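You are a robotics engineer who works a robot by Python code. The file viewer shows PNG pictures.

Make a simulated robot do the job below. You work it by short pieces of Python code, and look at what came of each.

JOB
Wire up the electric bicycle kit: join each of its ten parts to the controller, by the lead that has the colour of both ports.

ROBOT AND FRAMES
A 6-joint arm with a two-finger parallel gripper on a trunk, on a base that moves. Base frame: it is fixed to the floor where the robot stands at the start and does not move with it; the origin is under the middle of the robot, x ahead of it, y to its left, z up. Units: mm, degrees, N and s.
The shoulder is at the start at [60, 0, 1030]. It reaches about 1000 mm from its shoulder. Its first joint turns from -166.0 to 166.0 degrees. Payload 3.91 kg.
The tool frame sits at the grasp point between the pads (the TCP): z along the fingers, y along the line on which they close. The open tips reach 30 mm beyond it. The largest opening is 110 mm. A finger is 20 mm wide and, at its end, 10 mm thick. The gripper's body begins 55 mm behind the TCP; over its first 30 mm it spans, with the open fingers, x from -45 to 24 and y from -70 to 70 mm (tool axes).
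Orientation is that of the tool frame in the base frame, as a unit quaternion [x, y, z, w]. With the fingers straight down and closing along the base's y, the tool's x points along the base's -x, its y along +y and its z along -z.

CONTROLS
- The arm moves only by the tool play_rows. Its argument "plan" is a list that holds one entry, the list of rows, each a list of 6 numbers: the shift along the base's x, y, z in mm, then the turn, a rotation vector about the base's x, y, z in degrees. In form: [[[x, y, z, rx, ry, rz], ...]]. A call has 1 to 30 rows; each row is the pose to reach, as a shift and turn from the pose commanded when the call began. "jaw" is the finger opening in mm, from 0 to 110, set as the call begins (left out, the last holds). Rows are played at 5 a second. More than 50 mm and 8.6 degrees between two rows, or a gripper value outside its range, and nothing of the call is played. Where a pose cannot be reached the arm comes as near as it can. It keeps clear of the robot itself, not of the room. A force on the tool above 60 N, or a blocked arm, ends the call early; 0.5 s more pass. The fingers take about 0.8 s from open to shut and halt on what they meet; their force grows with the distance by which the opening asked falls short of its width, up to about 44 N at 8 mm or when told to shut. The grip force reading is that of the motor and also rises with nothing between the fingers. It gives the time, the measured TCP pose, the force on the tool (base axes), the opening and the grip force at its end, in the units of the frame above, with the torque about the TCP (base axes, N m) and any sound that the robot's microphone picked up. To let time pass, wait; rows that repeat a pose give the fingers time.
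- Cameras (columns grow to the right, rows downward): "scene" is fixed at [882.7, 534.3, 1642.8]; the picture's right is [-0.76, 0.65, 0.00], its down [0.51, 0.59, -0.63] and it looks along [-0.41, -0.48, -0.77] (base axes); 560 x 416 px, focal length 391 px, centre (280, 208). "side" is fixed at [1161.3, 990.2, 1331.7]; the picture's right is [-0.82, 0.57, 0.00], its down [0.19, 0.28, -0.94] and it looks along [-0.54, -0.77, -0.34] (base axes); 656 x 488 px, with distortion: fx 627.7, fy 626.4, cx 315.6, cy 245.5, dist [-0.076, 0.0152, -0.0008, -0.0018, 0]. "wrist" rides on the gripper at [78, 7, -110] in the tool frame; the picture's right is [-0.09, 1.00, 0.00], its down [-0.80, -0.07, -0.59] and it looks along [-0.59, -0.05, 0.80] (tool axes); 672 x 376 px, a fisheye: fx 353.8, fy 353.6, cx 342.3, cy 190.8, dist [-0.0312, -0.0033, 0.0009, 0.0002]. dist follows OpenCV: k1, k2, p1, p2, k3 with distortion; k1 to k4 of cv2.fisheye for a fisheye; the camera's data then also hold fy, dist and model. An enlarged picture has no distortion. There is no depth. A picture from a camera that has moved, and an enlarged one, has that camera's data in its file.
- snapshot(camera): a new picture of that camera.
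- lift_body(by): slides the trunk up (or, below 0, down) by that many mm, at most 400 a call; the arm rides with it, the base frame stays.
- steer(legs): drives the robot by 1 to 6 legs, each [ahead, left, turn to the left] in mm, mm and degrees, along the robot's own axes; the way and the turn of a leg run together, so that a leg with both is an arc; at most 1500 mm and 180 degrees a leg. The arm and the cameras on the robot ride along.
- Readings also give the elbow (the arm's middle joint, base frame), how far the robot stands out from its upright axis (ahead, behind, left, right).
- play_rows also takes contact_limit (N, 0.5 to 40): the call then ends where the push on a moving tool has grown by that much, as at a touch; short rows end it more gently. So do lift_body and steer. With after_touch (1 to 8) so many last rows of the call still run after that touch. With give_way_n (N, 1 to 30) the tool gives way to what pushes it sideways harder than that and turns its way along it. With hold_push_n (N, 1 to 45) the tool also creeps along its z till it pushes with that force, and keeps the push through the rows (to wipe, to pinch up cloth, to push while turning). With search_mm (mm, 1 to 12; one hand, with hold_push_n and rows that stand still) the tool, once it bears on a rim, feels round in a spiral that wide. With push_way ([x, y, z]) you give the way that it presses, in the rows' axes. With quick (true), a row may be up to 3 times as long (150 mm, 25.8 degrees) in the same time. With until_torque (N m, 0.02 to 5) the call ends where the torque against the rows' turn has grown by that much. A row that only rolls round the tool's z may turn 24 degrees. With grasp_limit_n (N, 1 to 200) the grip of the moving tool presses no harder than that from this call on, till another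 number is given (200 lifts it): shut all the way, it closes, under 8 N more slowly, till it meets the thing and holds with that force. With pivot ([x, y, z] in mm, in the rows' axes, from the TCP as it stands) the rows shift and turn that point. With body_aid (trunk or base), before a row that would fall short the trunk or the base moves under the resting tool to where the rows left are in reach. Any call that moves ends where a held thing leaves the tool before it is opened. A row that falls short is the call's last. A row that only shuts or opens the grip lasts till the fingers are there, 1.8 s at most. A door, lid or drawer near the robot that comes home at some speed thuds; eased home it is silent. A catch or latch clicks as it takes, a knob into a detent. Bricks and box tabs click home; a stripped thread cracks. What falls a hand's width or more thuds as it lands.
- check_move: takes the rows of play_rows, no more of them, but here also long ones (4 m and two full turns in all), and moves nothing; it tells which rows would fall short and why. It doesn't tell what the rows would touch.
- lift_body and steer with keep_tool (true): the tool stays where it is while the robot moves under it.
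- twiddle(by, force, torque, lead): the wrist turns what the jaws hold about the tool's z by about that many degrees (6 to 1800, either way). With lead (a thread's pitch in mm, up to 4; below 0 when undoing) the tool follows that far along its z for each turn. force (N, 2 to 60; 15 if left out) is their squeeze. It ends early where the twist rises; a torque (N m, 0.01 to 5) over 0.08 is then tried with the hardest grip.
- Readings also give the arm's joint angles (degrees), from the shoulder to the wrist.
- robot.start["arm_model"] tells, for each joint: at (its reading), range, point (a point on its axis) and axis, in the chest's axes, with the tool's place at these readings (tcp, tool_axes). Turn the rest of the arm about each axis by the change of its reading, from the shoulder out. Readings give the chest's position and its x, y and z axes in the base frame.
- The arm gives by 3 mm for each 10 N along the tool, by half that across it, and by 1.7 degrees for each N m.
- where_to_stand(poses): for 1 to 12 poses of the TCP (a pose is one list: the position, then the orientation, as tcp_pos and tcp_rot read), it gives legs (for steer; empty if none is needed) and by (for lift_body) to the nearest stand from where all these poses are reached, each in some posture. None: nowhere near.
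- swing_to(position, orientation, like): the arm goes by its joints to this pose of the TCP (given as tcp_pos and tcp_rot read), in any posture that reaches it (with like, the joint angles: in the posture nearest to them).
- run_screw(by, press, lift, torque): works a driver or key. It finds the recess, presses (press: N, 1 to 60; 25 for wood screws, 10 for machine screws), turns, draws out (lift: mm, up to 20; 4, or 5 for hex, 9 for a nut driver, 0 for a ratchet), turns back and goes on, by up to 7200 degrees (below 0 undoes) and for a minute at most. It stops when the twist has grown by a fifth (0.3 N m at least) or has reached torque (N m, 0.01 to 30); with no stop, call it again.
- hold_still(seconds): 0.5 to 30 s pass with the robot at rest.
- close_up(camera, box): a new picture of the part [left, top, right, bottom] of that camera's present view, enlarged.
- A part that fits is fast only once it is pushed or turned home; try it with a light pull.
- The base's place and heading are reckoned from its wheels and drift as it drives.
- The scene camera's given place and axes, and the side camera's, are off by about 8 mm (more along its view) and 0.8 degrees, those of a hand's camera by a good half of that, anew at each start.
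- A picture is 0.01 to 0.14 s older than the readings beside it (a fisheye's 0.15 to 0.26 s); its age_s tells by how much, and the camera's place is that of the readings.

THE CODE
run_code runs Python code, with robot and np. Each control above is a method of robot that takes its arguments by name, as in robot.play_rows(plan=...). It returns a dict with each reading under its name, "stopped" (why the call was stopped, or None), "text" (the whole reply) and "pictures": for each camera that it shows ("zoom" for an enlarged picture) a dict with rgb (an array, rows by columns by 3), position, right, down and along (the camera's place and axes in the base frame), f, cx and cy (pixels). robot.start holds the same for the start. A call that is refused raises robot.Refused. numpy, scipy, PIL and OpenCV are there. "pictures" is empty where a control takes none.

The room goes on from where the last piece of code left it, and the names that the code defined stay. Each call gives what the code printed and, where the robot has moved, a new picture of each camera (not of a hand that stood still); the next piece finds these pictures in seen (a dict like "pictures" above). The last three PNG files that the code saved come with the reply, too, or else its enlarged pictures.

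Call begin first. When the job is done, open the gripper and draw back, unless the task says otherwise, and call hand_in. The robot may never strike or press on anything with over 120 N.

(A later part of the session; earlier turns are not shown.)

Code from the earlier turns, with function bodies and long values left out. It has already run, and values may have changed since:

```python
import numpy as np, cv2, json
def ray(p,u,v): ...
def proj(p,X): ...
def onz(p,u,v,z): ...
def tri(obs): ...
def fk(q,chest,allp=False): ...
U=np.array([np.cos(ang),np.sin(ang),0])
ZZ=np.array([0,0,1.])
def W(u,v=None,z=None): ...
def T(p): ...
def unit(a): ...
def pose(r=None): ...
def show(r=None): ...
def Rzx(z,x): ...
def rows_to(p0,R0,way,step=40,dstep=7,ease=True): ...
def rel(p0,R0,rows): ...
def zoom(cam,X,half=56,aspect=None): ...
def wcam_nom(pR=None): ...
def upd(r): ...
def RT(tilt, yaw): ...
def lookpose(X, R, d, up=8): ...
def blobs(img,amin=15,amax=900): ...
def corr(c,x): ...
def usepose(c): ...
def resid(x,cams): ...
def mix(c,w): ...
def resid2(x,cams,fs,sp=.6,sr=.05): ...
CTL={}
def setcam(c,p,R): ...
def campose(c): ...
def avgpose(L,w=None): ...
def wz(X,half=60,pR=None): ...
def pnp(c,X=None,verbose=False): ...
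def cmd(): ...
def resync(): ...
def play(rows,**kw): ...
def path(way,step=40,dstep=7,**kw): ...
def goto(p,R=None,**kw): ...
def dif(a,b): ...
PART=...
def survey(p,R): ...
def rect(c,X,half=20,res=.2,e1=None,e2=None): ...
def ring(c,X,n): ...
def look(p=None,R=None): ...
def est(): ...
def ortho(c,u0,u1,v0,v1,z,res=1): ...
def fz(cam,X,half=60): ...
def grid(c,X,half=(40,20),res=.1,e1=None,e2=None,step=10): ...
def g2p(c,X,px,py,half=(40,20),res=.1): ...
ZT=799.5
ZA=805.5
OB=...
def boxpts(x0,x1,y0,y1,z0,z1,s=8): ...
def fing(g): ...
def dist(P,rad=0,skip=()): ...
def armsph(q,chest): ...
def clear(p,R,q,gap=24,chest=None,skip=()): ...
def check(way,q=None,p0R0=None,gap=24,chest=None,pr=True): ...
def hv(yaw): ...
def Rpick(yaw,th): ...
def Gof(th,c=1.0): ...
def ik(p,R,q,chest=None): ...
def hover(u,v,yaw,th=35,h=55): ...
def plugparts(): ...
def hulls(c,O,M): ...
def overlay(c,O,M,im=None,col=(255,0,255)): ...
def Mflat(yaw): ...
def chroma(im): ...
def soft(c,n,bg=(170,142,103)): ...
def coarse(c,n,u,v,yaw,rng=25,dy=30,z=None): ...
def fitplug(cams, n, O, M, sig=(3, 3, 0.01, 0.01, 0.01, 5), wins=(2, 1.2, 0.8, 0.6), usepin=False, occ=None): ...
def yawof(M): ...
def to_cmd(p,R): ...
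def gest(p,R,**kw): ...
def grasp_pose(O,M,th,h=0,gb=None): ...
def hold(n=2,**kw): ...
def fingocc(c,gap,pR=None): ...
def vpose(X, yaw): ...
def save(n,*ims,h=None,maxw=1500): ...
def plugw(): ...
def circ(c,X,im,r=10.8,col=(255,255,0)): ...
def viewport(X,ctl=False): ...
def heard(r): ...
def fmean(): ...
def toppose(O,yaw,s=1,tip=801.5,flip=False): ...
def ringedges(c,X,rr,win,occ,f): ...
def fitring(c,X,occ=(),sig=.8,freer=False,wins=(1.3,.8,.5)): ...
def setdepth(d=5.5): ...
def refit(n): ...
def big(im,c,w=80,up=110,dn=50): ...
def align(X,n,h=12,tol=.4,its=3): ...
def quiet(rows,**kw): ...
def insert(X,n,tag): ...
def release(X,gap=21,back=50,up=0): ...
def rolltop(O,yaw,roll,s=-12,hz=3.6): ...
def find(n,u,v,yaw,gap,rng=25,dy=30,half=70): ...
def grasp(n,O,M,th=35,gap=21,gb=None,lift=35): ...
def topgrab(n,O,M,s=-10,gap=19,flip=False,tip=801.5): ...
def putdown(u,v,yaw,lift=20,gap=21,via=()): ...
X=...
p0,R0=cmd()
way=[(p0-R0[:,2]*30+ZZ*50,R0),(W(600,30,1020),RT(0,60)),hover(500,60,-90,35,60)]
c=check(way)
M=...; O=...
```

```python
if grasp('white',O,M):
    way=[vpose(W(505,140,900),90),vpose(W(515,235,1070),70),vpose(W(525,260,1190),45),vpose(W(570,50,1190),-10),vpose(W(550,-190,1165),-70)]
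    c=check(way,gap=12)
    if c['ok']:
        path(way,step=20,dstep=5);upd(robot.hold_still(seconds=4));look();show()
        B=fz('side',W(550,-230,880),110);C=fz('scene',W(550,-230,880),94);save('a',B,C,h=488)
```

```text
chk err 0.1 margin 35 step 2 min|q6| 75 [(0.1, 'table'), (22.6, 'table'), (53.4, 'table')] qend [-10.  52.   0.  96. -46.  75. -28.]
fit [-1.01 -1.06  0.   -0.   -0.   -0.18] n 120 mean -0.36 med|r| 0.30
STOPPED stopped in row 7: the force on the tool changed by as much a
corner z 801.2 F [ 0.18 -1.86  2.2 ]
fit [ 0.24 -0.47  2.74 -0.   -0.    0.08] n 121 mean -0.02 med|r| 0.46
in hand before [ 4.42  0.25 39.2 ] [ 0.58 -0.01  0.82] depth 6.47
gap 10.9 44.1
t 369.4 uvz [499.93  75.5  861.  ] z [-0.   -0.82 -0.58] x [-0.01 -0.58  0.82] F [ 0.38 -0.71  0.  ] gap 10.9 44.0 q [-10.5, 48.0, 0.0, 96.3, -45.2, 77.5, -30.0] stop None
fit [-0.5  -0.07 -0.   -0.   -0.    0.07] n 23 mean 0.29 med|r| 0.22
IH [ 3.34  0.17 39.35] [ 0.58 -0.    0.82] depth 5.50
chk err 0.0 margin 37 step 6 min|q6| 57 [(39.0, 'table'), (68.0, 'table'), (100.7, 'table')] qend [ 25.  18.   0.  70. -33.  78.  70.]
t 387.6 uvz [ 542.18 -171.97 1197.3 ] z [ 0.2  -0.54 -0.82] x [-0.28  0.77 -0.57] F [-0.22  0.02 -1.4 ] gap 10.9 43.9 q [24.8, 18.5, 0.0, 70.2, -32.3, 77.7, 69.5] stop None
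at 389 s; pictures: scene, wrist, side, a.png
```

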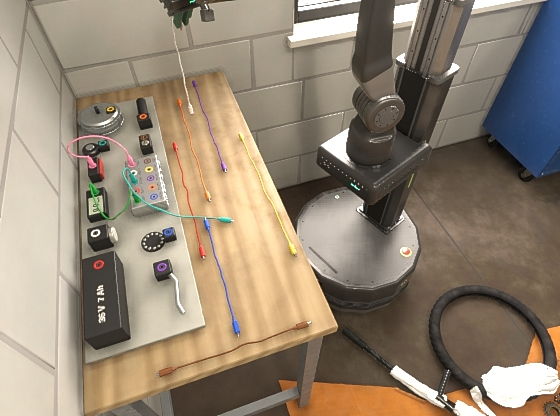

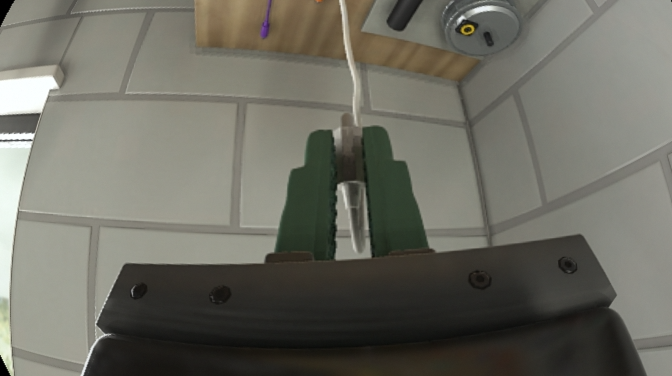

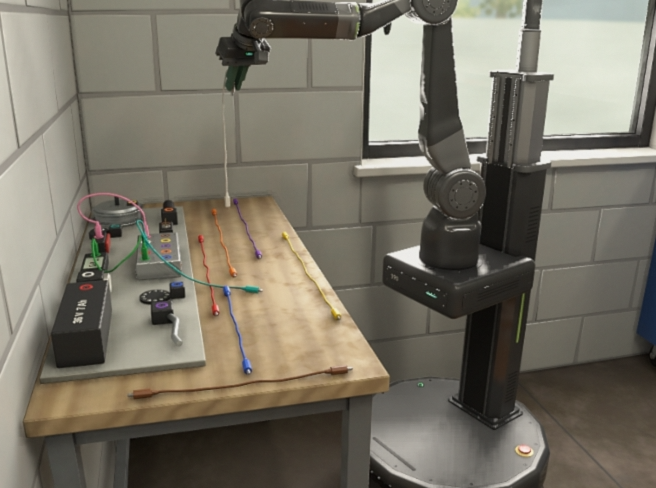

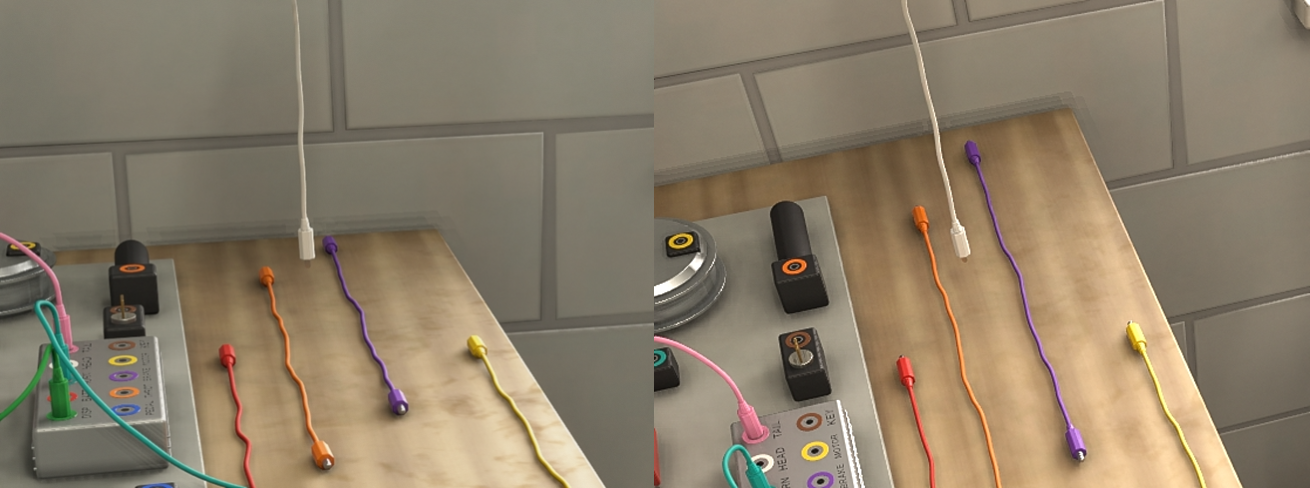

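```python
def dangle(B,C,b,c_):
    k=C['rgb'].shape[0]/488;Xd,e=tri([(B,*b),(C,(c_[0]-654)*k,c_[1]*k)]);off=T(Xd-plugw()[0]);print('tip',T(Xd),e,'off',off);return off
def layway(off,tip,dirv,yaw,L,zend=900):
    # tip: where the hanging pin touches; dirv: way in which the hand then goes
    Hh=ZT-off[2];s=np.array(tip,float)-off[:2];d=np.array(dirv,float);d/=np.linalg.norm(d)
    pts=[(*s,Hh+22),(*(s+d*3),Hh+2),(*(s+d*35),Hh-14)]
    for a in np.linspace(.3,1,5):
        ph=a*np.pi/2;pts.append((*(s+d*L*np.sin(ph)),zend+(Hh-zend)*np.cos(ph)**1.1))
    return [vpose(W(*x),yaw) for x in pts],pts
off=dangle(B,C,(308,268),(965,263))
w1,pts=layway(off,(556,-250),(0,1),-70,262,900);print(np.array(pts))
X=CTL['white']
w2=[vpose(W(640,45,915),-50),vpose(W(715,0,915),-25),vpose(W(752,-35,905),-10),vpose(X+ZZ*45,-6),vpose(X+ZZ*14,-6)]
c=check(w1+w2,gap=12)
if c['ok']:
    path(w1[:1],step=12);upd(robot.hold_still(seconds=2));path(w1[1:],step=14);B=fz('scene',W(600,-150,830),90)
    path(w2[:-1],step=16,dstep=5);show();save('b',B,fz('scene',W(650,-100,830),90));path(w2[-1:],step=7,contact_limit=4);show();align(X,'white')
```

```text
tip [ 568.35 -234.61  859.26] [0.03 0.03] off [  18.87  -43.44 -304.18]
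[[ 537.13 -206.56 1125.68]
 [ 537.13 -203.56 1105.68]
 [ 537.13 -171.56 1089.68]
 [ 537.13  -87.62 1079.4 ]
 [ 537.13  -28.72 1045.02]
 [ 537.13   16.83  999.73]
 [ 537.13   45.6   948.53]
 [ 537.13   55.44  900.  ]]
chk err 0.0 margin 37 step 10 min|q6| 26 [(8.8, 'pinkarch'), (29.5, 'pinkarch'), (64.3, 'pinkarch')] qend [ 20.  47.   0.  72. -10.  26.  15.]
t 404.3 uvz [754.22 -42.53 929.7 ] z [ 0.57 -0.06 -0.82] x [-0.81  0.08 -0.58] F [0.32 0.02 0.1 ] gap 10.9 43.7 q [19.8, 45.2, 0.0, 70.1, -8.9, 29.9, 13.5] stop None
t 406.0 uvz [754.76 -40.61 898.9 ] z [ 0.57 -0.06 -0.82] x [-0.81  0.08 -0.58] F [ 0.43  0.27 -0.3 ] gap 10.9 43.8 q [19.7, 47.4, 0.0, 71.9, -10.3, 26.0, 15.2] stop None
ring shift [ 0.12 -0.71  0.31] bias [-0.29 -0.    0.  ] n 157 med 0.38
err [ 0.12  0.6  12.85] axis [-0. -0. -1.]
ring shift [-0.09 -0.75  0.28] bias [-0.41 -0.    0.  ] n 155 med 0.48
err [ 0.21 -0.38 11.6 ] axis [-0. -0. -1.]
ring shift [-0.33 -0.73  0.91] bias [-0.3  0.   0. ] n 157 med 0.40
err [ 0.07 -0.33 12.74] axis [-0. -0. -1.]
at 409 s; pictures: scene, wrist, side, b.png, a.png
```

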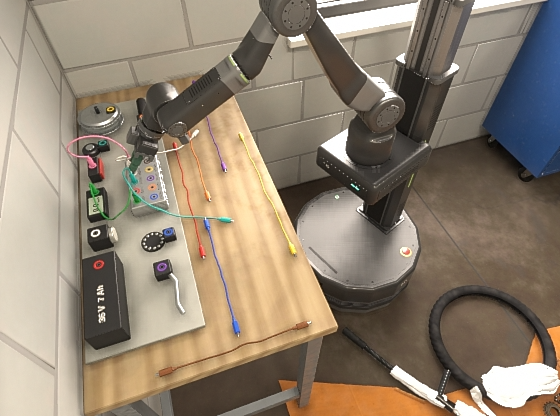

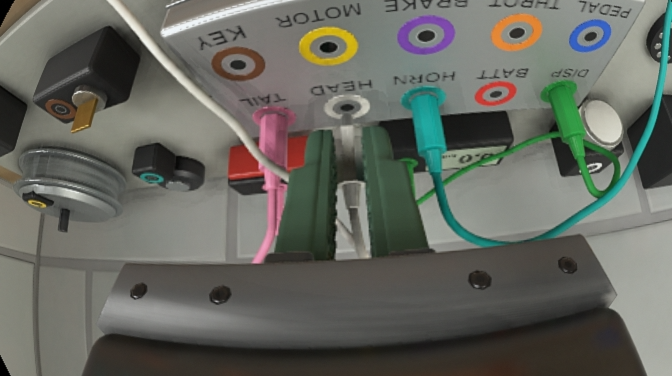

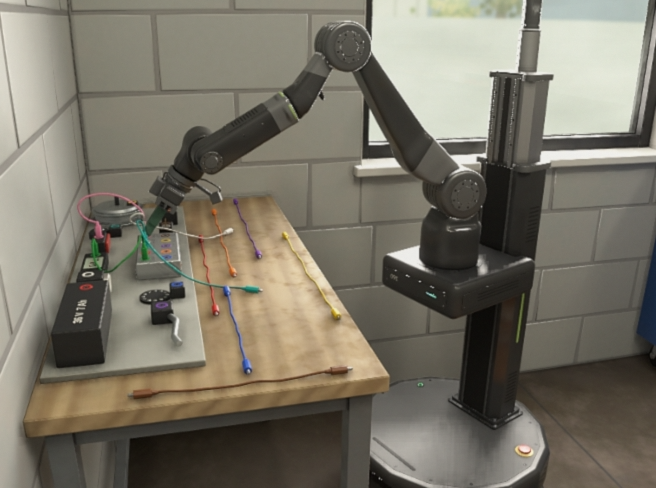

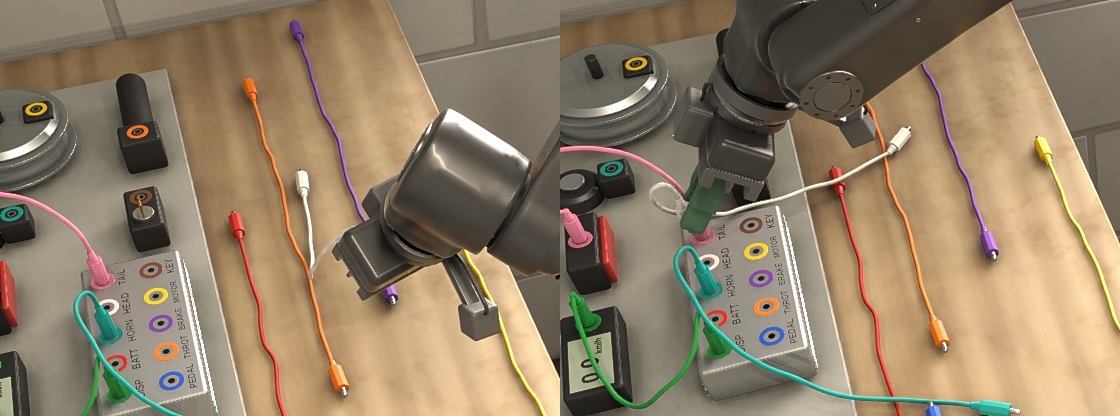

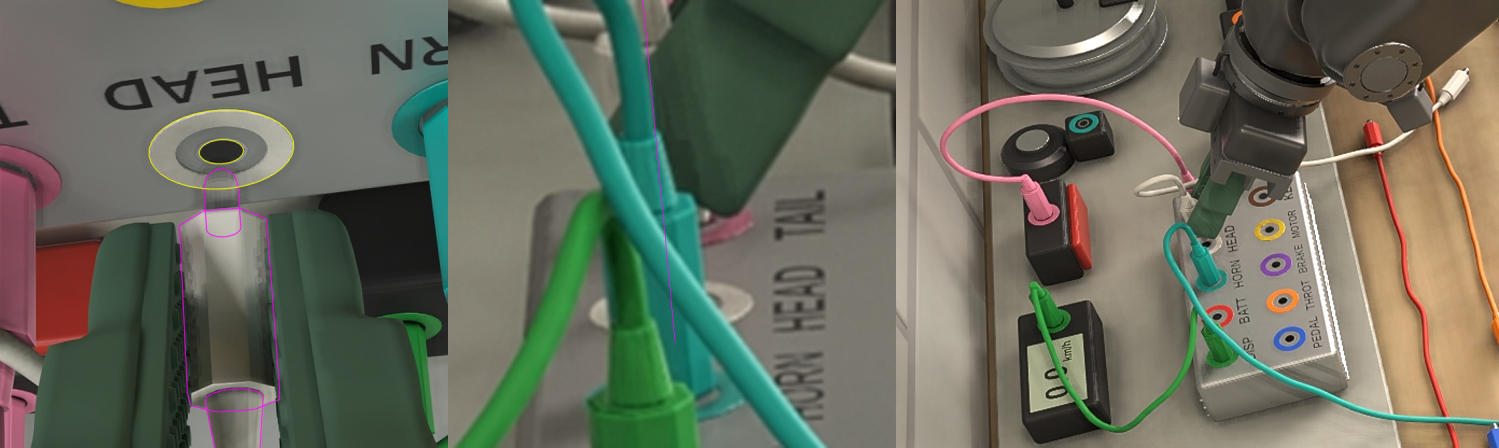

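```python
if insert(X,'white','white_c'):
    release(X,gap=18,back=65)
    p0,R0=cmd();way=[(p0-R0[:,2]*20+ZZ*50,R0),(W(560,-190,1000),RT(0,0))];c=check(way);path(way,jaw=21);upd(robot.hold_still(seconds=.5));s=look()
    save('b',grid(s,W(580,-200,ZA),(100,80),.3,step=20),fz('scene',W(680,-50,830),100))
```

```text
10.7 [-0.44  0.58  0.3 ] [] | 8.7 [0.23 0.52 0.6 ] [] | 6.7 [ 0.03 -0.63  1.8 ] [] | 4.7 [-0.89  0.08  5.5 ] [] | 2.7 [0.72 1.46 6.2 ] [] | 0.7 [-1.24  0.16  9.3 ] [] | -1.3 [-1.78  0.71 11.  ] [] | -3.3 [-1.01  0.68  9.3 ] ['heard: snap'] | 
pull [ 2.68 -1.11 -0.6 ] [] pull [2.29 0.46 1.  ] [] pull [-0.78  0.34 -5.5 ] [] seat [-0.85 -0.02  1.67]
[]
t 423.5 uvz [716.75 -37.44 938.  ] z [ 0.57 -0.07 -0.82] x [-0.81  0.08 -0.58] F [ 0.29 -0.21  0.4 ] gap 17.9 0.1 q [19.2, 40.3, 0.0, 77.6, -10.3, 27.5, 15.4] stop None
chk err 0.0 margin 38 step 4 min|q6| 28 [(34.3, 'pinkarch'), (96.6, 'pinkarch'), (128.7, 'pinkarch')] qend [ 37.  34.   0.  69.  -0.  77. -16.]
at 426 s; pictures: scene, wrist, side, a.png, b.png
```

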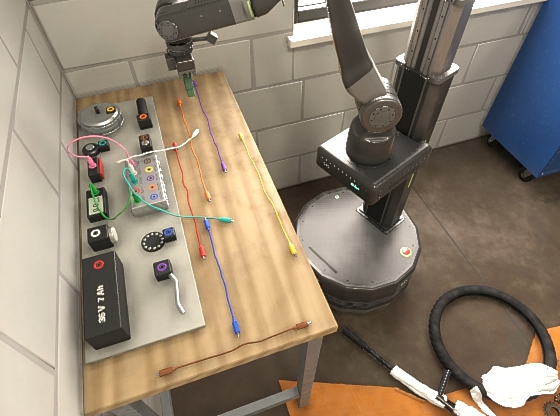

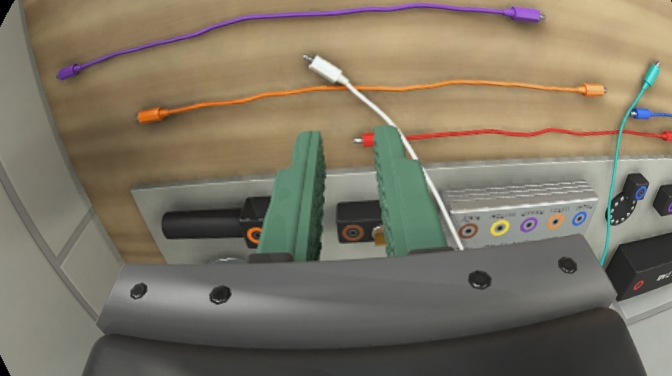

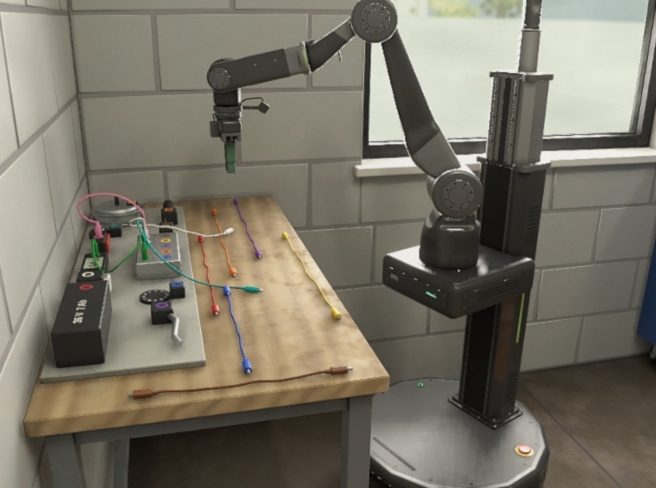

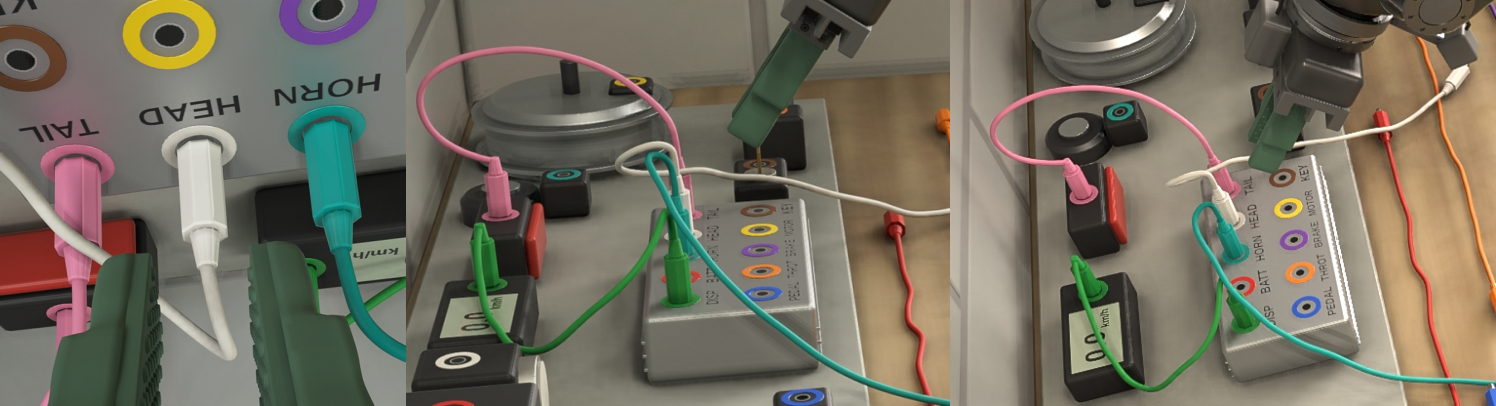

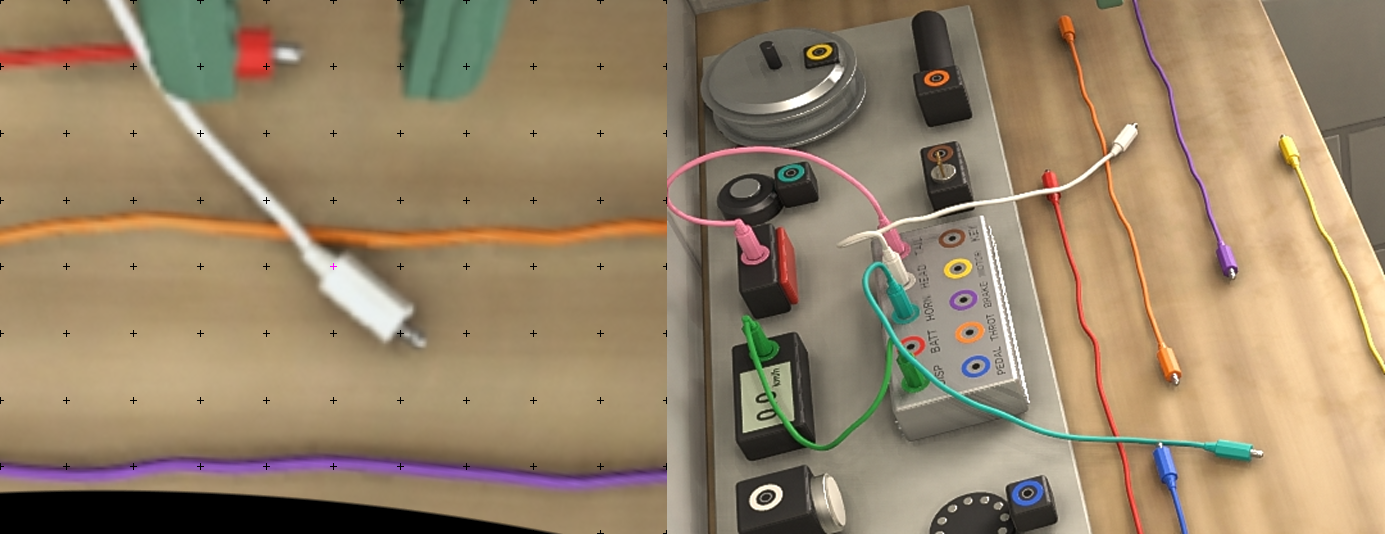

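```python
p,R=toppose(W(562,-220,ZA),-129,-4)
way=[(p+ZZ*60,R)];c=check(way);path(way,jaw=21)
O,M,im=find('white',568,-213,-129,21)
if topgrab('white',O,M,s=-5,gap=18) and putdown(553,-222,-105):
    way=[hover(558,-205,-105,35,60)];c=check(way)
    if c['ok']:
        path(way,step=25);O,M,im2=find('white',556,-211,-105,21);save('a',im,im2,fz('scene',W(640,-150,830),80))
```

```text
chk err 0.1 margin 38 step 4 min|q6| 64 [(62.0, 'table'), (117.9, 'thr'), (173.0, 'table')] qend [ 39.  43.   0.  74.  -0.  64. -69.]
fit [ 0.01 -0.05  0.    0.    0.   -0.47] n 109 mean -0.59 med|r| 0.21
white [ 562.61 -219.58  805.5 ] -129.47193212209794
chk err 0.0 margin 51 step 2 min|q6| 56 [(3.1, 'table'), (78.6, 'thr'), (114.2, 'table')] qend [ 39.  47.   0.  76.   0.  56. -68.]
fit [ 0.29 -0.38  0.    0.    0.   -0.03] n 101 mean -0.42 med|r| 0.29
t 432.1 uvz [ 565.   -215.04  830.7 ] z [ 0. -0. -1.] x [-0.63 -0.77 -0.  ] F [-0.14  0.37 -0.4 ] gap 18.0 0.1 q [39.4, 47.5, 0.0, 76.1, -0.1, 56.1, -68.8] stop None
gap 11.1 44.3
chk err 0.0 margin 57 step 4 min|q6| 56 [(10.0, 'table'), (89.2, 'thr'), (121.0, 'table')] qend [ 40.  46.   0.  78.  -0.  56. -94.]
STOPPED stopped in row 7: the force on the tool changed by as much a
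t 439.0 uvz [ 552.94 -217.14  830.6 ] z [ 0.   -0.01 -1.  ] x [-0.26 -0.97  0.01] F [ 0.17  0.39 -0.1 ] gap 11.1 44.1 q [39.9, 46.5, 0.0, 78.1, -0.5, 55.0, -93.4] stop stopped in row 7: the force on the tool changed by as much as was asked; the commanded pose now lies on the row's line, as far along as the tool got
chk err 0.0 margin 41 step 5 min|q6| 58 [(46.5, 'table'), (82.8, 'ctl'), (109.3, 'ctl')] qend [ 22.  50.   0.  86. -56.  74. -44.]
fit [-1.16 -0.3   0.    0.    0.   -0.68] n 121 mean -0.55 med|r| 0.31
white [ 549.89 -219.51  805.5 ] -135.684522979613
at 444 s; pictures: scene, wrist, side, a.png
```

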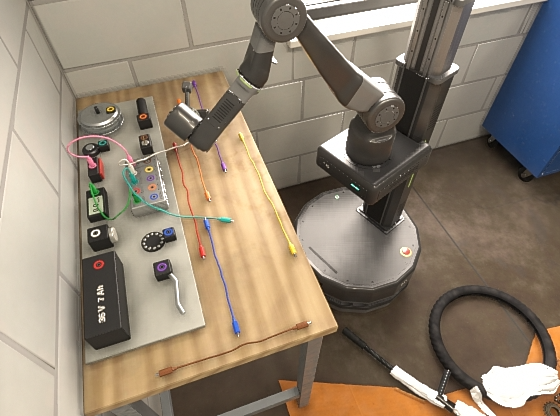

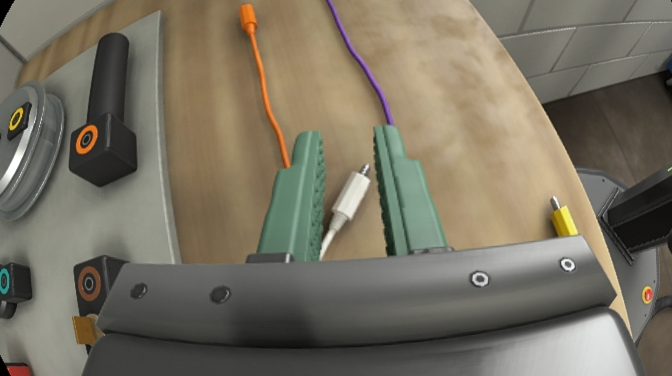

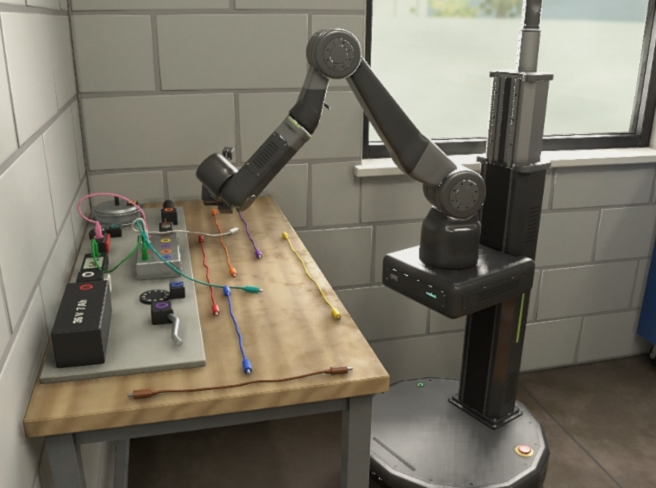

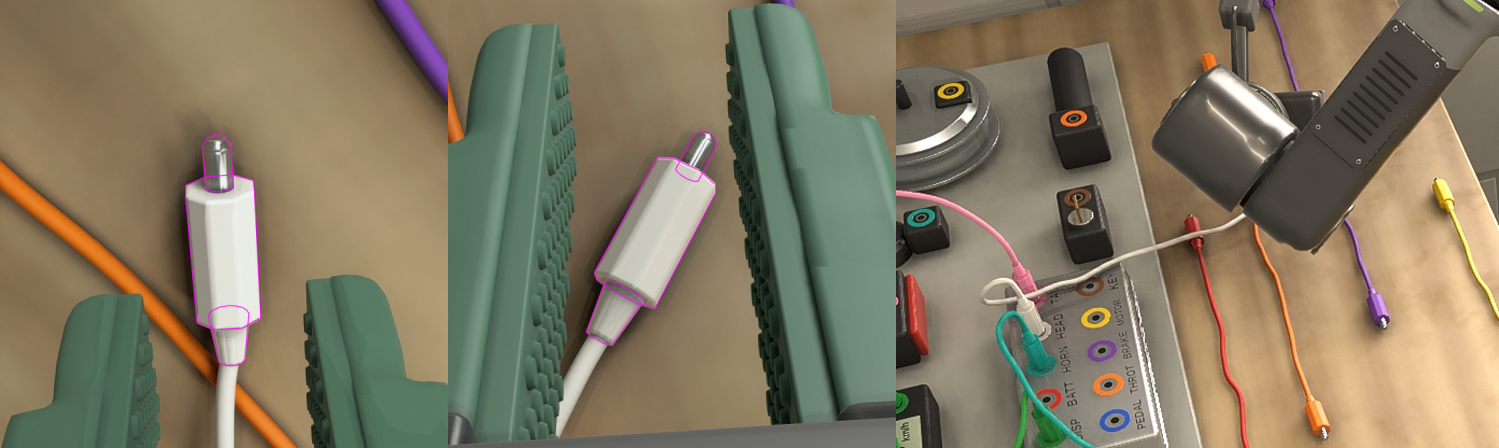

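```python
way=[grasp_pose(O,M,35,55)];c=check(way+[grasp_pose(O,M,35,0)])
if c['ok']:
    path(way,step=25);O,M,im2=find('white',557,-212,-135,21);grasp('white',O,M,gap=20)
```

```text
chk err 0.0 margin 17 step 3 min|q6| 74 [(1.0, 'table'), (23.4, 'table'), (15.5, 'ctl')] qend [ 25.  65.   0.  64. -38.  94. -36.]
fit [-1.53  0.03  0.   -0.    0.   -0.58] n 120 mean -0.41 med|r| 0.24
white [ 549.98 -219.78  805.5 ] -135.58336844979206
chk err 0.1 margin 17 step 2 min|q6| 93 [(1.4, 'table'), (23.5, 'table'), (16.0, 'ctl')] qend [ 25.  65.   0.  64. -38.  93. -35.]
fit [-0.48 -0.59  0.   -0.   -0.   -0.11] n 120 mean 0.01 med|r| 0.40
STOPPED stopped in row 8: the force on the tool changed by as much a
corner z 799.4 F [ 0.63  0.03 -0.8 ]
fit [-0.35 -0.85  0.44 -0.   -0.   -0.57] n 121 mean 0.07 med|r| 0.46
in hand before [ 4.63  0.58 39.5 ] [0.58 0.01 0.82] depth 6.43
gap 11.4 43.8
t 453.7 uvz [ 574.99 -195.18  861.4 ] z [-0.58 -0.57 -0.58] x [-0.41 -0.41  0.81] F [ 0.35 -0.08  0.2 ] gap 11.4 44.2 q [25.5, 61.5, 0.0, 64.2, -38.0, 95.7, -37.7] stop None
fit [ 0.2  -0.17  0.    0.    0.   -0.09] n 26 mean -0.12 med|r| 0.48
IH [ 3.99  0.27 40.19] [0.58 0.   0.82] depth 5.50
at 454 s; pictures: scene, wrist, side, a.png
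```

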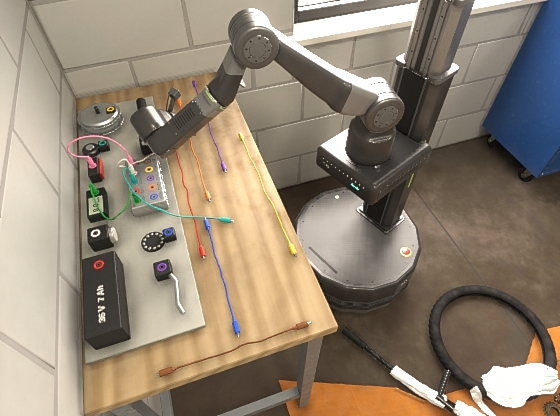

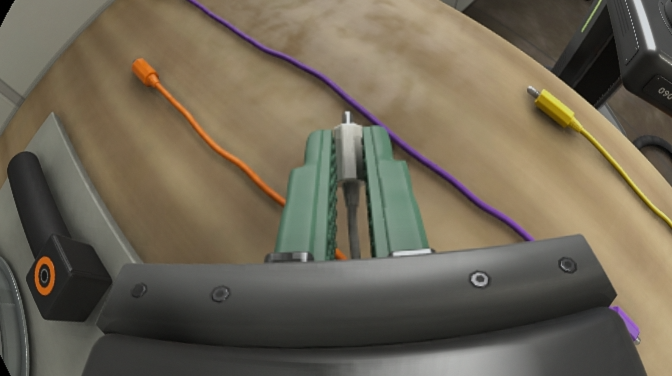

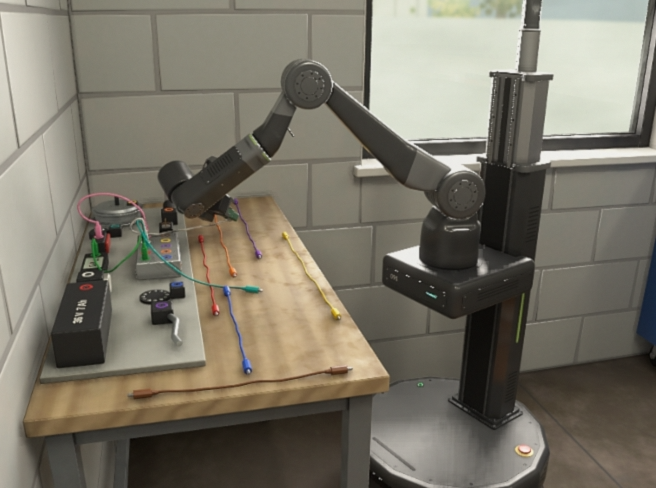

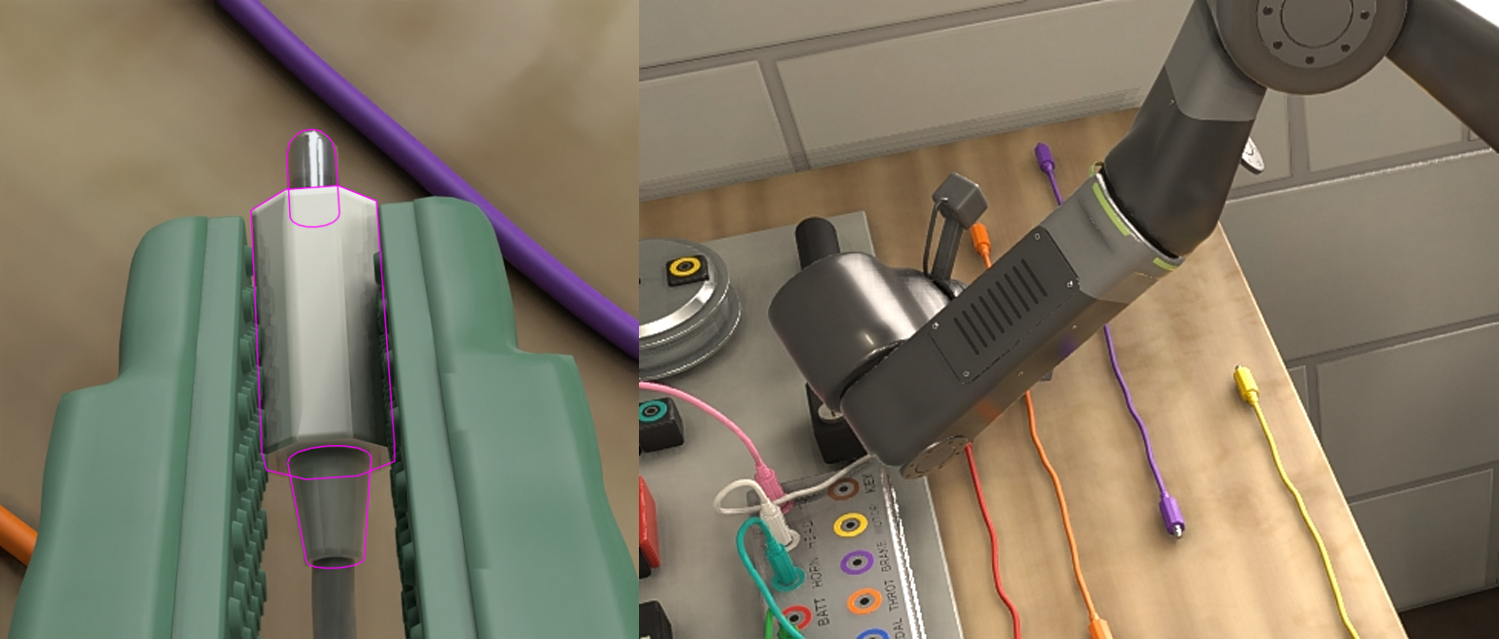

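```python
X=PART['white']
way=[vpose(W(600,-180,920),40),vpose(W(680,-130,1020),15),vpose(W(775,-85,1080),0),vpose(W(835,10,1055),-15),vpose(W(872,125,975),-28),vpose(X+ZZ*55,-28),vpose(X+ZZ*14,-28)]
c=check(way,gap=12)
if c['ok']:
    path(way[:3],step=18,dstep=6);show();B=fz('side',W(780,-50,960),130);path(way[3:-1],step=16);show();save('b',B,fz('side',W(830,50,920),110));path(way[-1:],step=7,contact_limit=4);show();align(X,'white')
```

```text
chk err 0.0 margin 19 step 7 min|q6| 52 [(18.5, 'head'), (53.6, 'wall'), (46.9, 'pinkarch')] qend [  2.  67.   0.  35. -31.  56.  60.]
t 460.8 uvz [ 753.9   -85.67 1115.4 ] z [ 0.58 -0.   -0.82] x [-0.82  0.   -0.58] F [0.45 0.5  0.4 ] gap 11.4 44.2 q [25.3, 37.5, 0.0, 50.0, 2.7, 57.3, -4.7] stop None
t 466.0 uvz [863.51 154.1  947.8 ] z [ 0.51 -0.27 -0.82] x [-0.72  0.38 -0.58] F [-1.46 -0.67 -0.7 ] gap 11.4 44.2 q [1.9, 64.9, 0.0, 32.0, -29.2, 60.7, 56.7] stop None
t 467.9 uvz [865.24 153.8  907.2 ] z [ 0.51 -0.27 -0.82] x [-0.72  0.38 -0.58] F [-0.45  0.04 -0.5 ] gap 11.4 44.1 q [1.9, 66.7, 0.0, 35.3, -30.8, 56.3, 59.7] stop None
ring shift [ 0.03 -0.1   1.55] bias [0.07 0.   0.  ] n 156 med 0.38
err [-0.89  1.15 13.29] axis [ 0.  0. -1.]
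ring shift [ 0.19 -0.8   0.39] bias [ 0.06 -0.    0.  ] n 156 med 0.38
err [-0.34 -0.63 12.39] axis [ 0.  0. -1.]
ring shift [ 0.21 -0.93  0.46] bias [-0.02 -0.    0.  ] n 156 med 0.39
err [ 0.75  0.13 12.31] axis [ 0.  0. -1.]
at 471 s; pictures: scene, wrist, side, b.png, a.png
```

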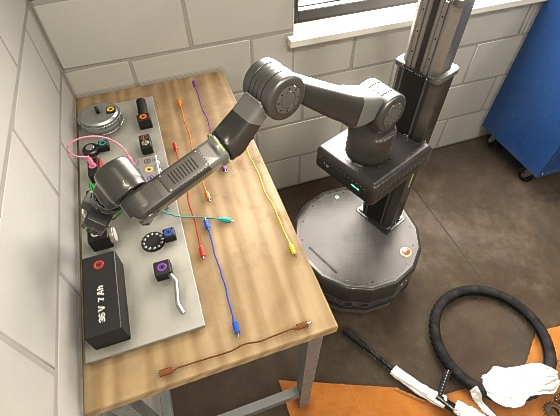

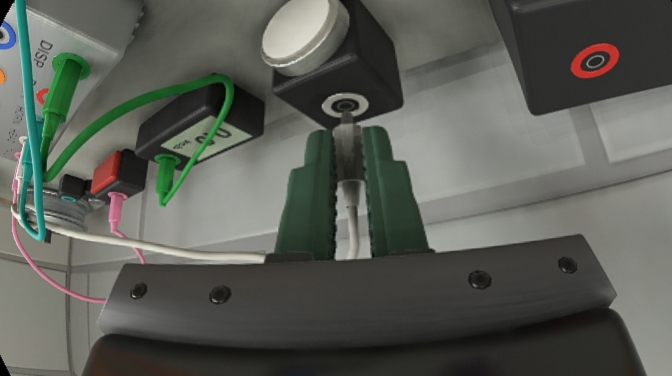

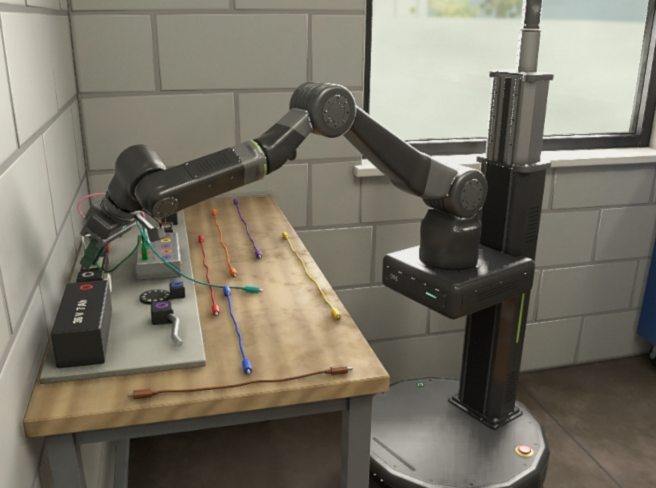

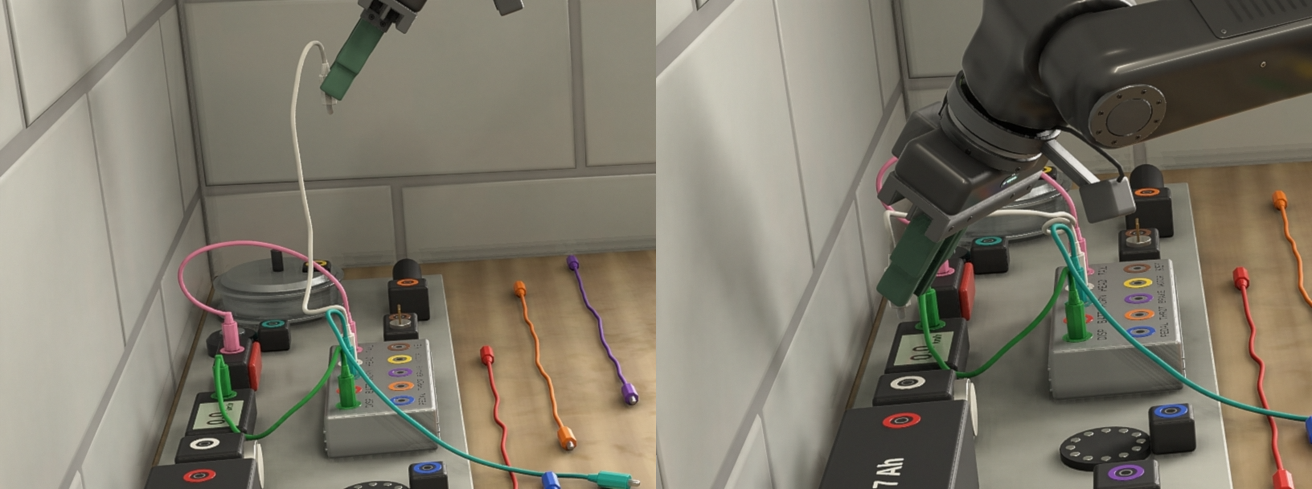

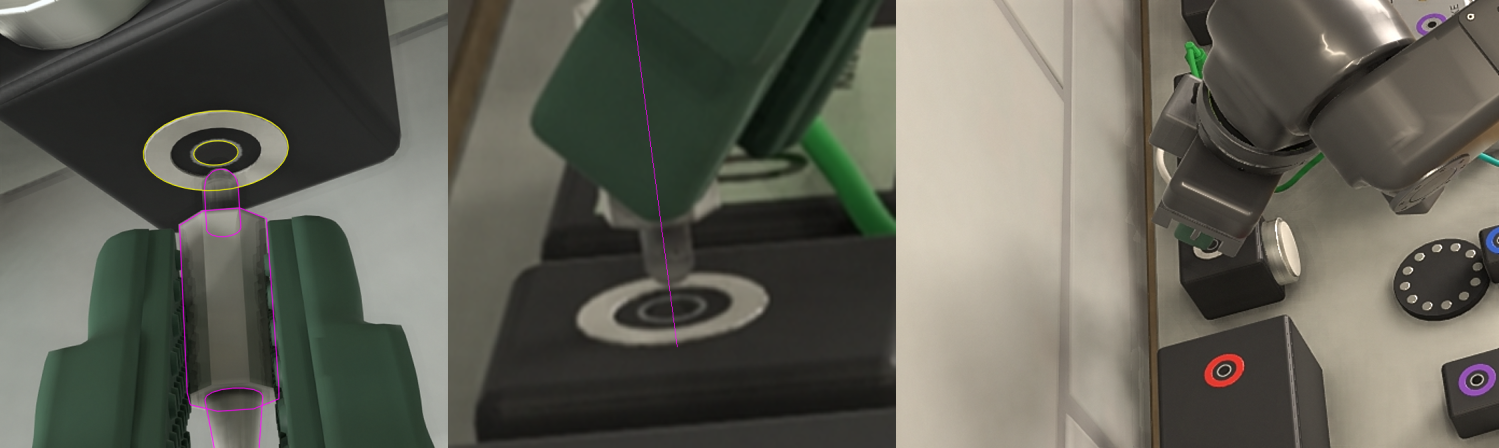

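```python
p0,R0=cmd();quiet([(p0-U*.3,R0)])
if insert(X,'white','white_p'):
    release(X,gap=21,back=70)
    p0,R0=cmd();way=[(p0-R0[:,2]*30+ZZ*50,R0),(W(560,150,1020),RT(0,0))];c=check(way);path(way,jaw=21);upd(robot.hold_still(seconds=.5));s=look()
    save('b',grid(s,W(580,160,ZA),(100,80),.3,step=20),fz('scene',W(780,20,850),80))
```

```text
10.3 [-0.09 -0.04  0.1 ] [] | 8.3 [ 1.74 -0.07  0.9 ] [] | 6.3 [-0.4  -0.91  1.6 ] [] | 4.3 [ 2.65 -2.4   2.9 ] [] | 2.3 [ 2.49 -1.72  5.8 ] [] | 0.3 [ 1.08 -2.8   7.7 ] [] | -1.7 [ 1.1  -3.11  9.7 ] [] | -3.7 [ 1.56 -3.47 10.4 ] [] | -4.9 [ 1.04 -3.24  8.6 ] ['heard: snap'] | 
pull [ 2.32 -2.1   2.  ] [] pull [ 2.22 -2.14  2.7 ] [] pull [ 2.84 -2.33  0.3 ] [] pull [ 3.12 -1.69 -0.5 ] [] pull [ 3.05 -1.5  -2.3 ] [] seat [ 1.15 -1.07  0.29]
[]
t 487.1 uvz [828.24 172.59 951.7 ] z [ 0.51 -0.27 -0.82] x [-0.72  0.38 -0.58] F [-0.7   0.69  0.4 ] gap 21.0 0.1 q [-0.5, 59.8, 0.0, 42.1, -31.5, 57.9, 61.8] stop None
chk err 0.0 margin 37 step 4 min|q6| 58 [(64.2, 'plug_white_p'), (92.3, 'wall'), (134.2, 'wall')] qend [-0. 30.  0. 72. -0. 78. 22.]
at 490 s; pictures: scene, wrist, side, a.png, b.png
```

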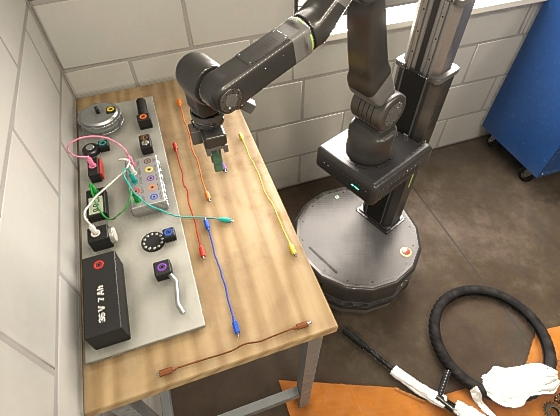

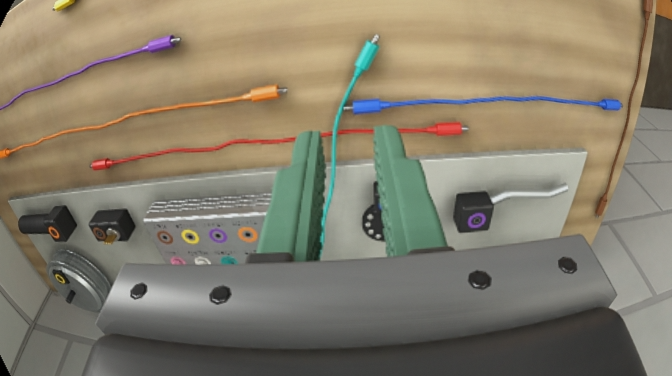

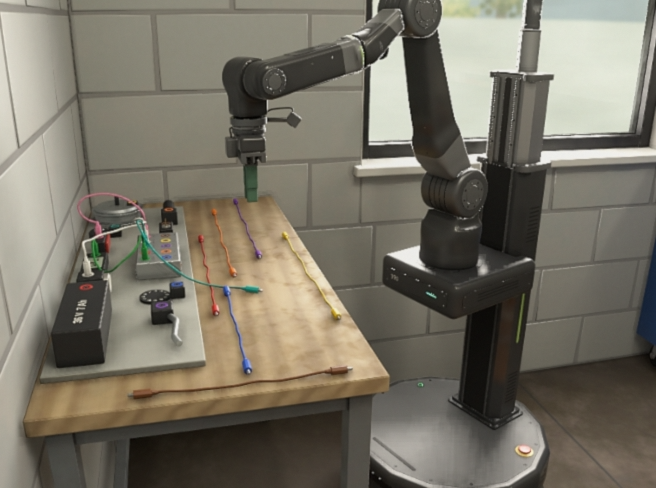

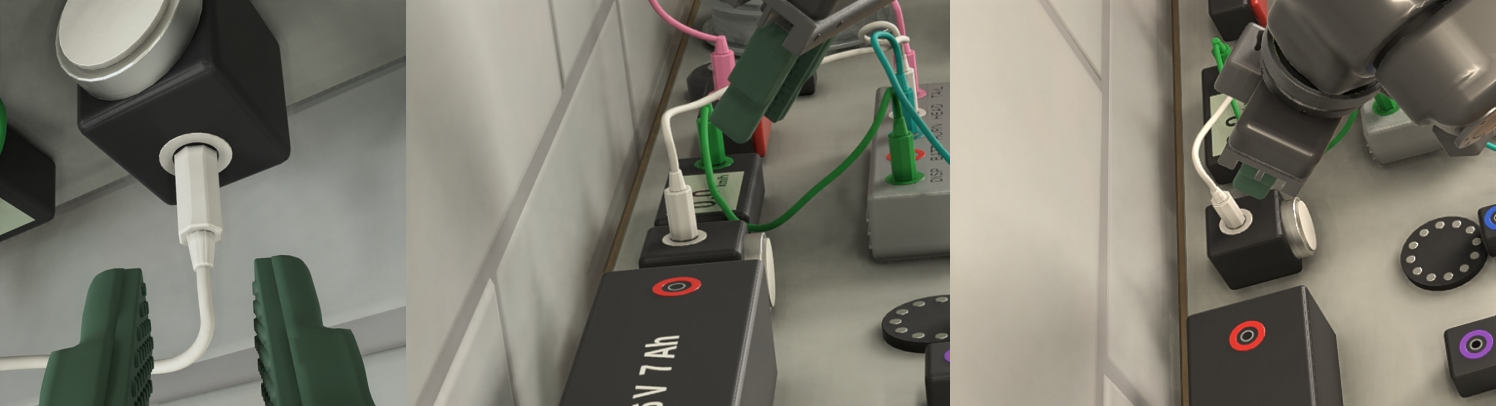

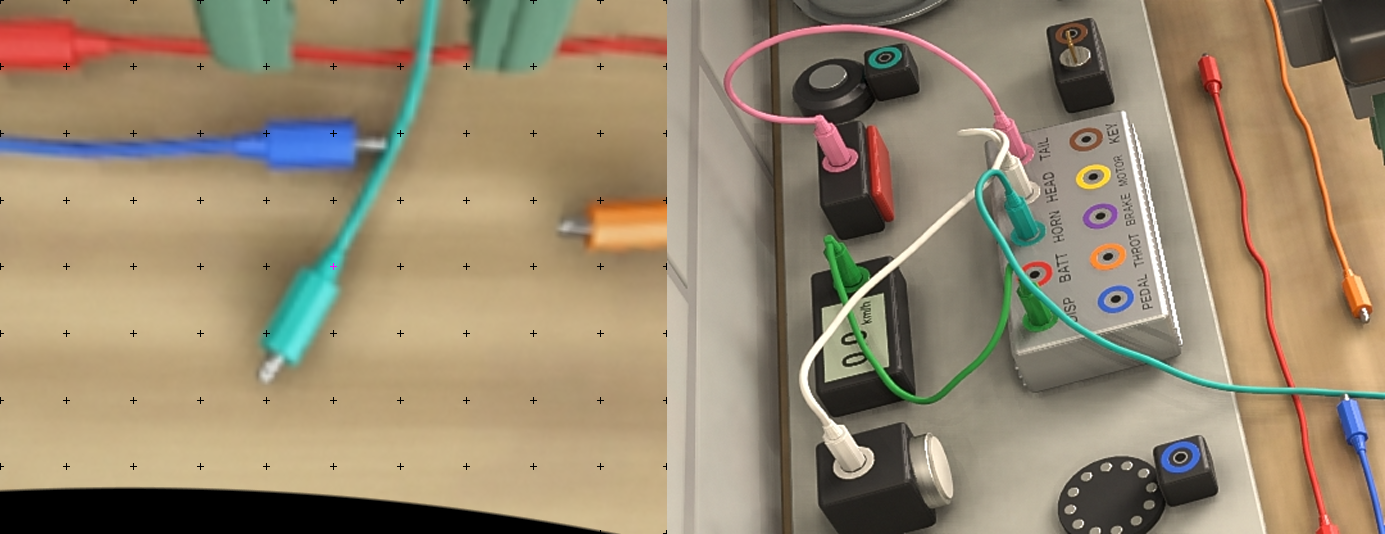

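```python
OB['backcol']=(765,790,-90,75,0,925)
O,M,im=find('teal',560,172,150,21,half=60)
for th in(35,38,41,44):
    way=[(W(570,165,930),Rpick(yawof(M),90)),grasp_pose(O,M,th,55),grasp_pose(O,M,th,0)];c=check(way)
    R=RT(th,-15);G,a=Gof(th);p=PART['teal']+18*ZZ-R@G;q,e=ik(p,R,np.array([34,62,0,40,0,45,0.]));print(th,q.round(),clear(p,R,q))
```

```text
fit [0.4  0.23 0.   0.   0.   0.2 ] n 131 mean -0.62 med|r| 0.37
teal [554.04 177.48 805.5 ] 150.19753690205755
chk err 0.0 margin -0 step 4 min|q6| 67 [(1.0, 'table'), (17.9, 'ped'), (-7.8, 'backcol')] qend [ 12.  67.   0.  46.  34. 111.  38.]
35 [33. 63.  0. 44. -3. 38.  5.] ((4.4, 'horn'), (-5.1, 'pinkarch'), (24.4, 'pinkarch'))
chk err 0.0 margin 2 step 4 min|q6| 67 [(1.0, 'table'), (23.1, 'ped'), (1.9, 'backcol')] qend [ 11.  66.   0.  48.  32. 108.  38.]
38 [33. 62.  0. 47. -4. 33.  5.] ((4.2, 'horn'), (-5.1, 'pinkarch'), (22.1, 'pinkarch'))
chk err 0.0 margin 5 step 4 min|q6| 67 [(1.0, 'table'), (27.8, 'ped'), (12.3, 'backcol')] qend [ 11.  64.   0.  50.  30. 105.  38.]
41 [33. 62.  0. 50. -4. 28.  6.] ((3.9, 'horn'), (-5.8, 'pinkarch'), (20.5, 'pinkarch'))
chk err 0.0 margin 8 step 4 min|q6| 67 [(1.0, 'table'), (32.4, 'ped'), (23.3, 'backcol')] qend [ 10.  63.   0.  51.  29. 102.  38.]
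44 [33. 61.  0. 53. -6. 22.  8.] ((3.7, 'horn'), (-5.2, 'pinkarch'), (19.8, 'pinkarch'))
at 490 s; pictures: scene, wrist, side, 826_zoom.png
```

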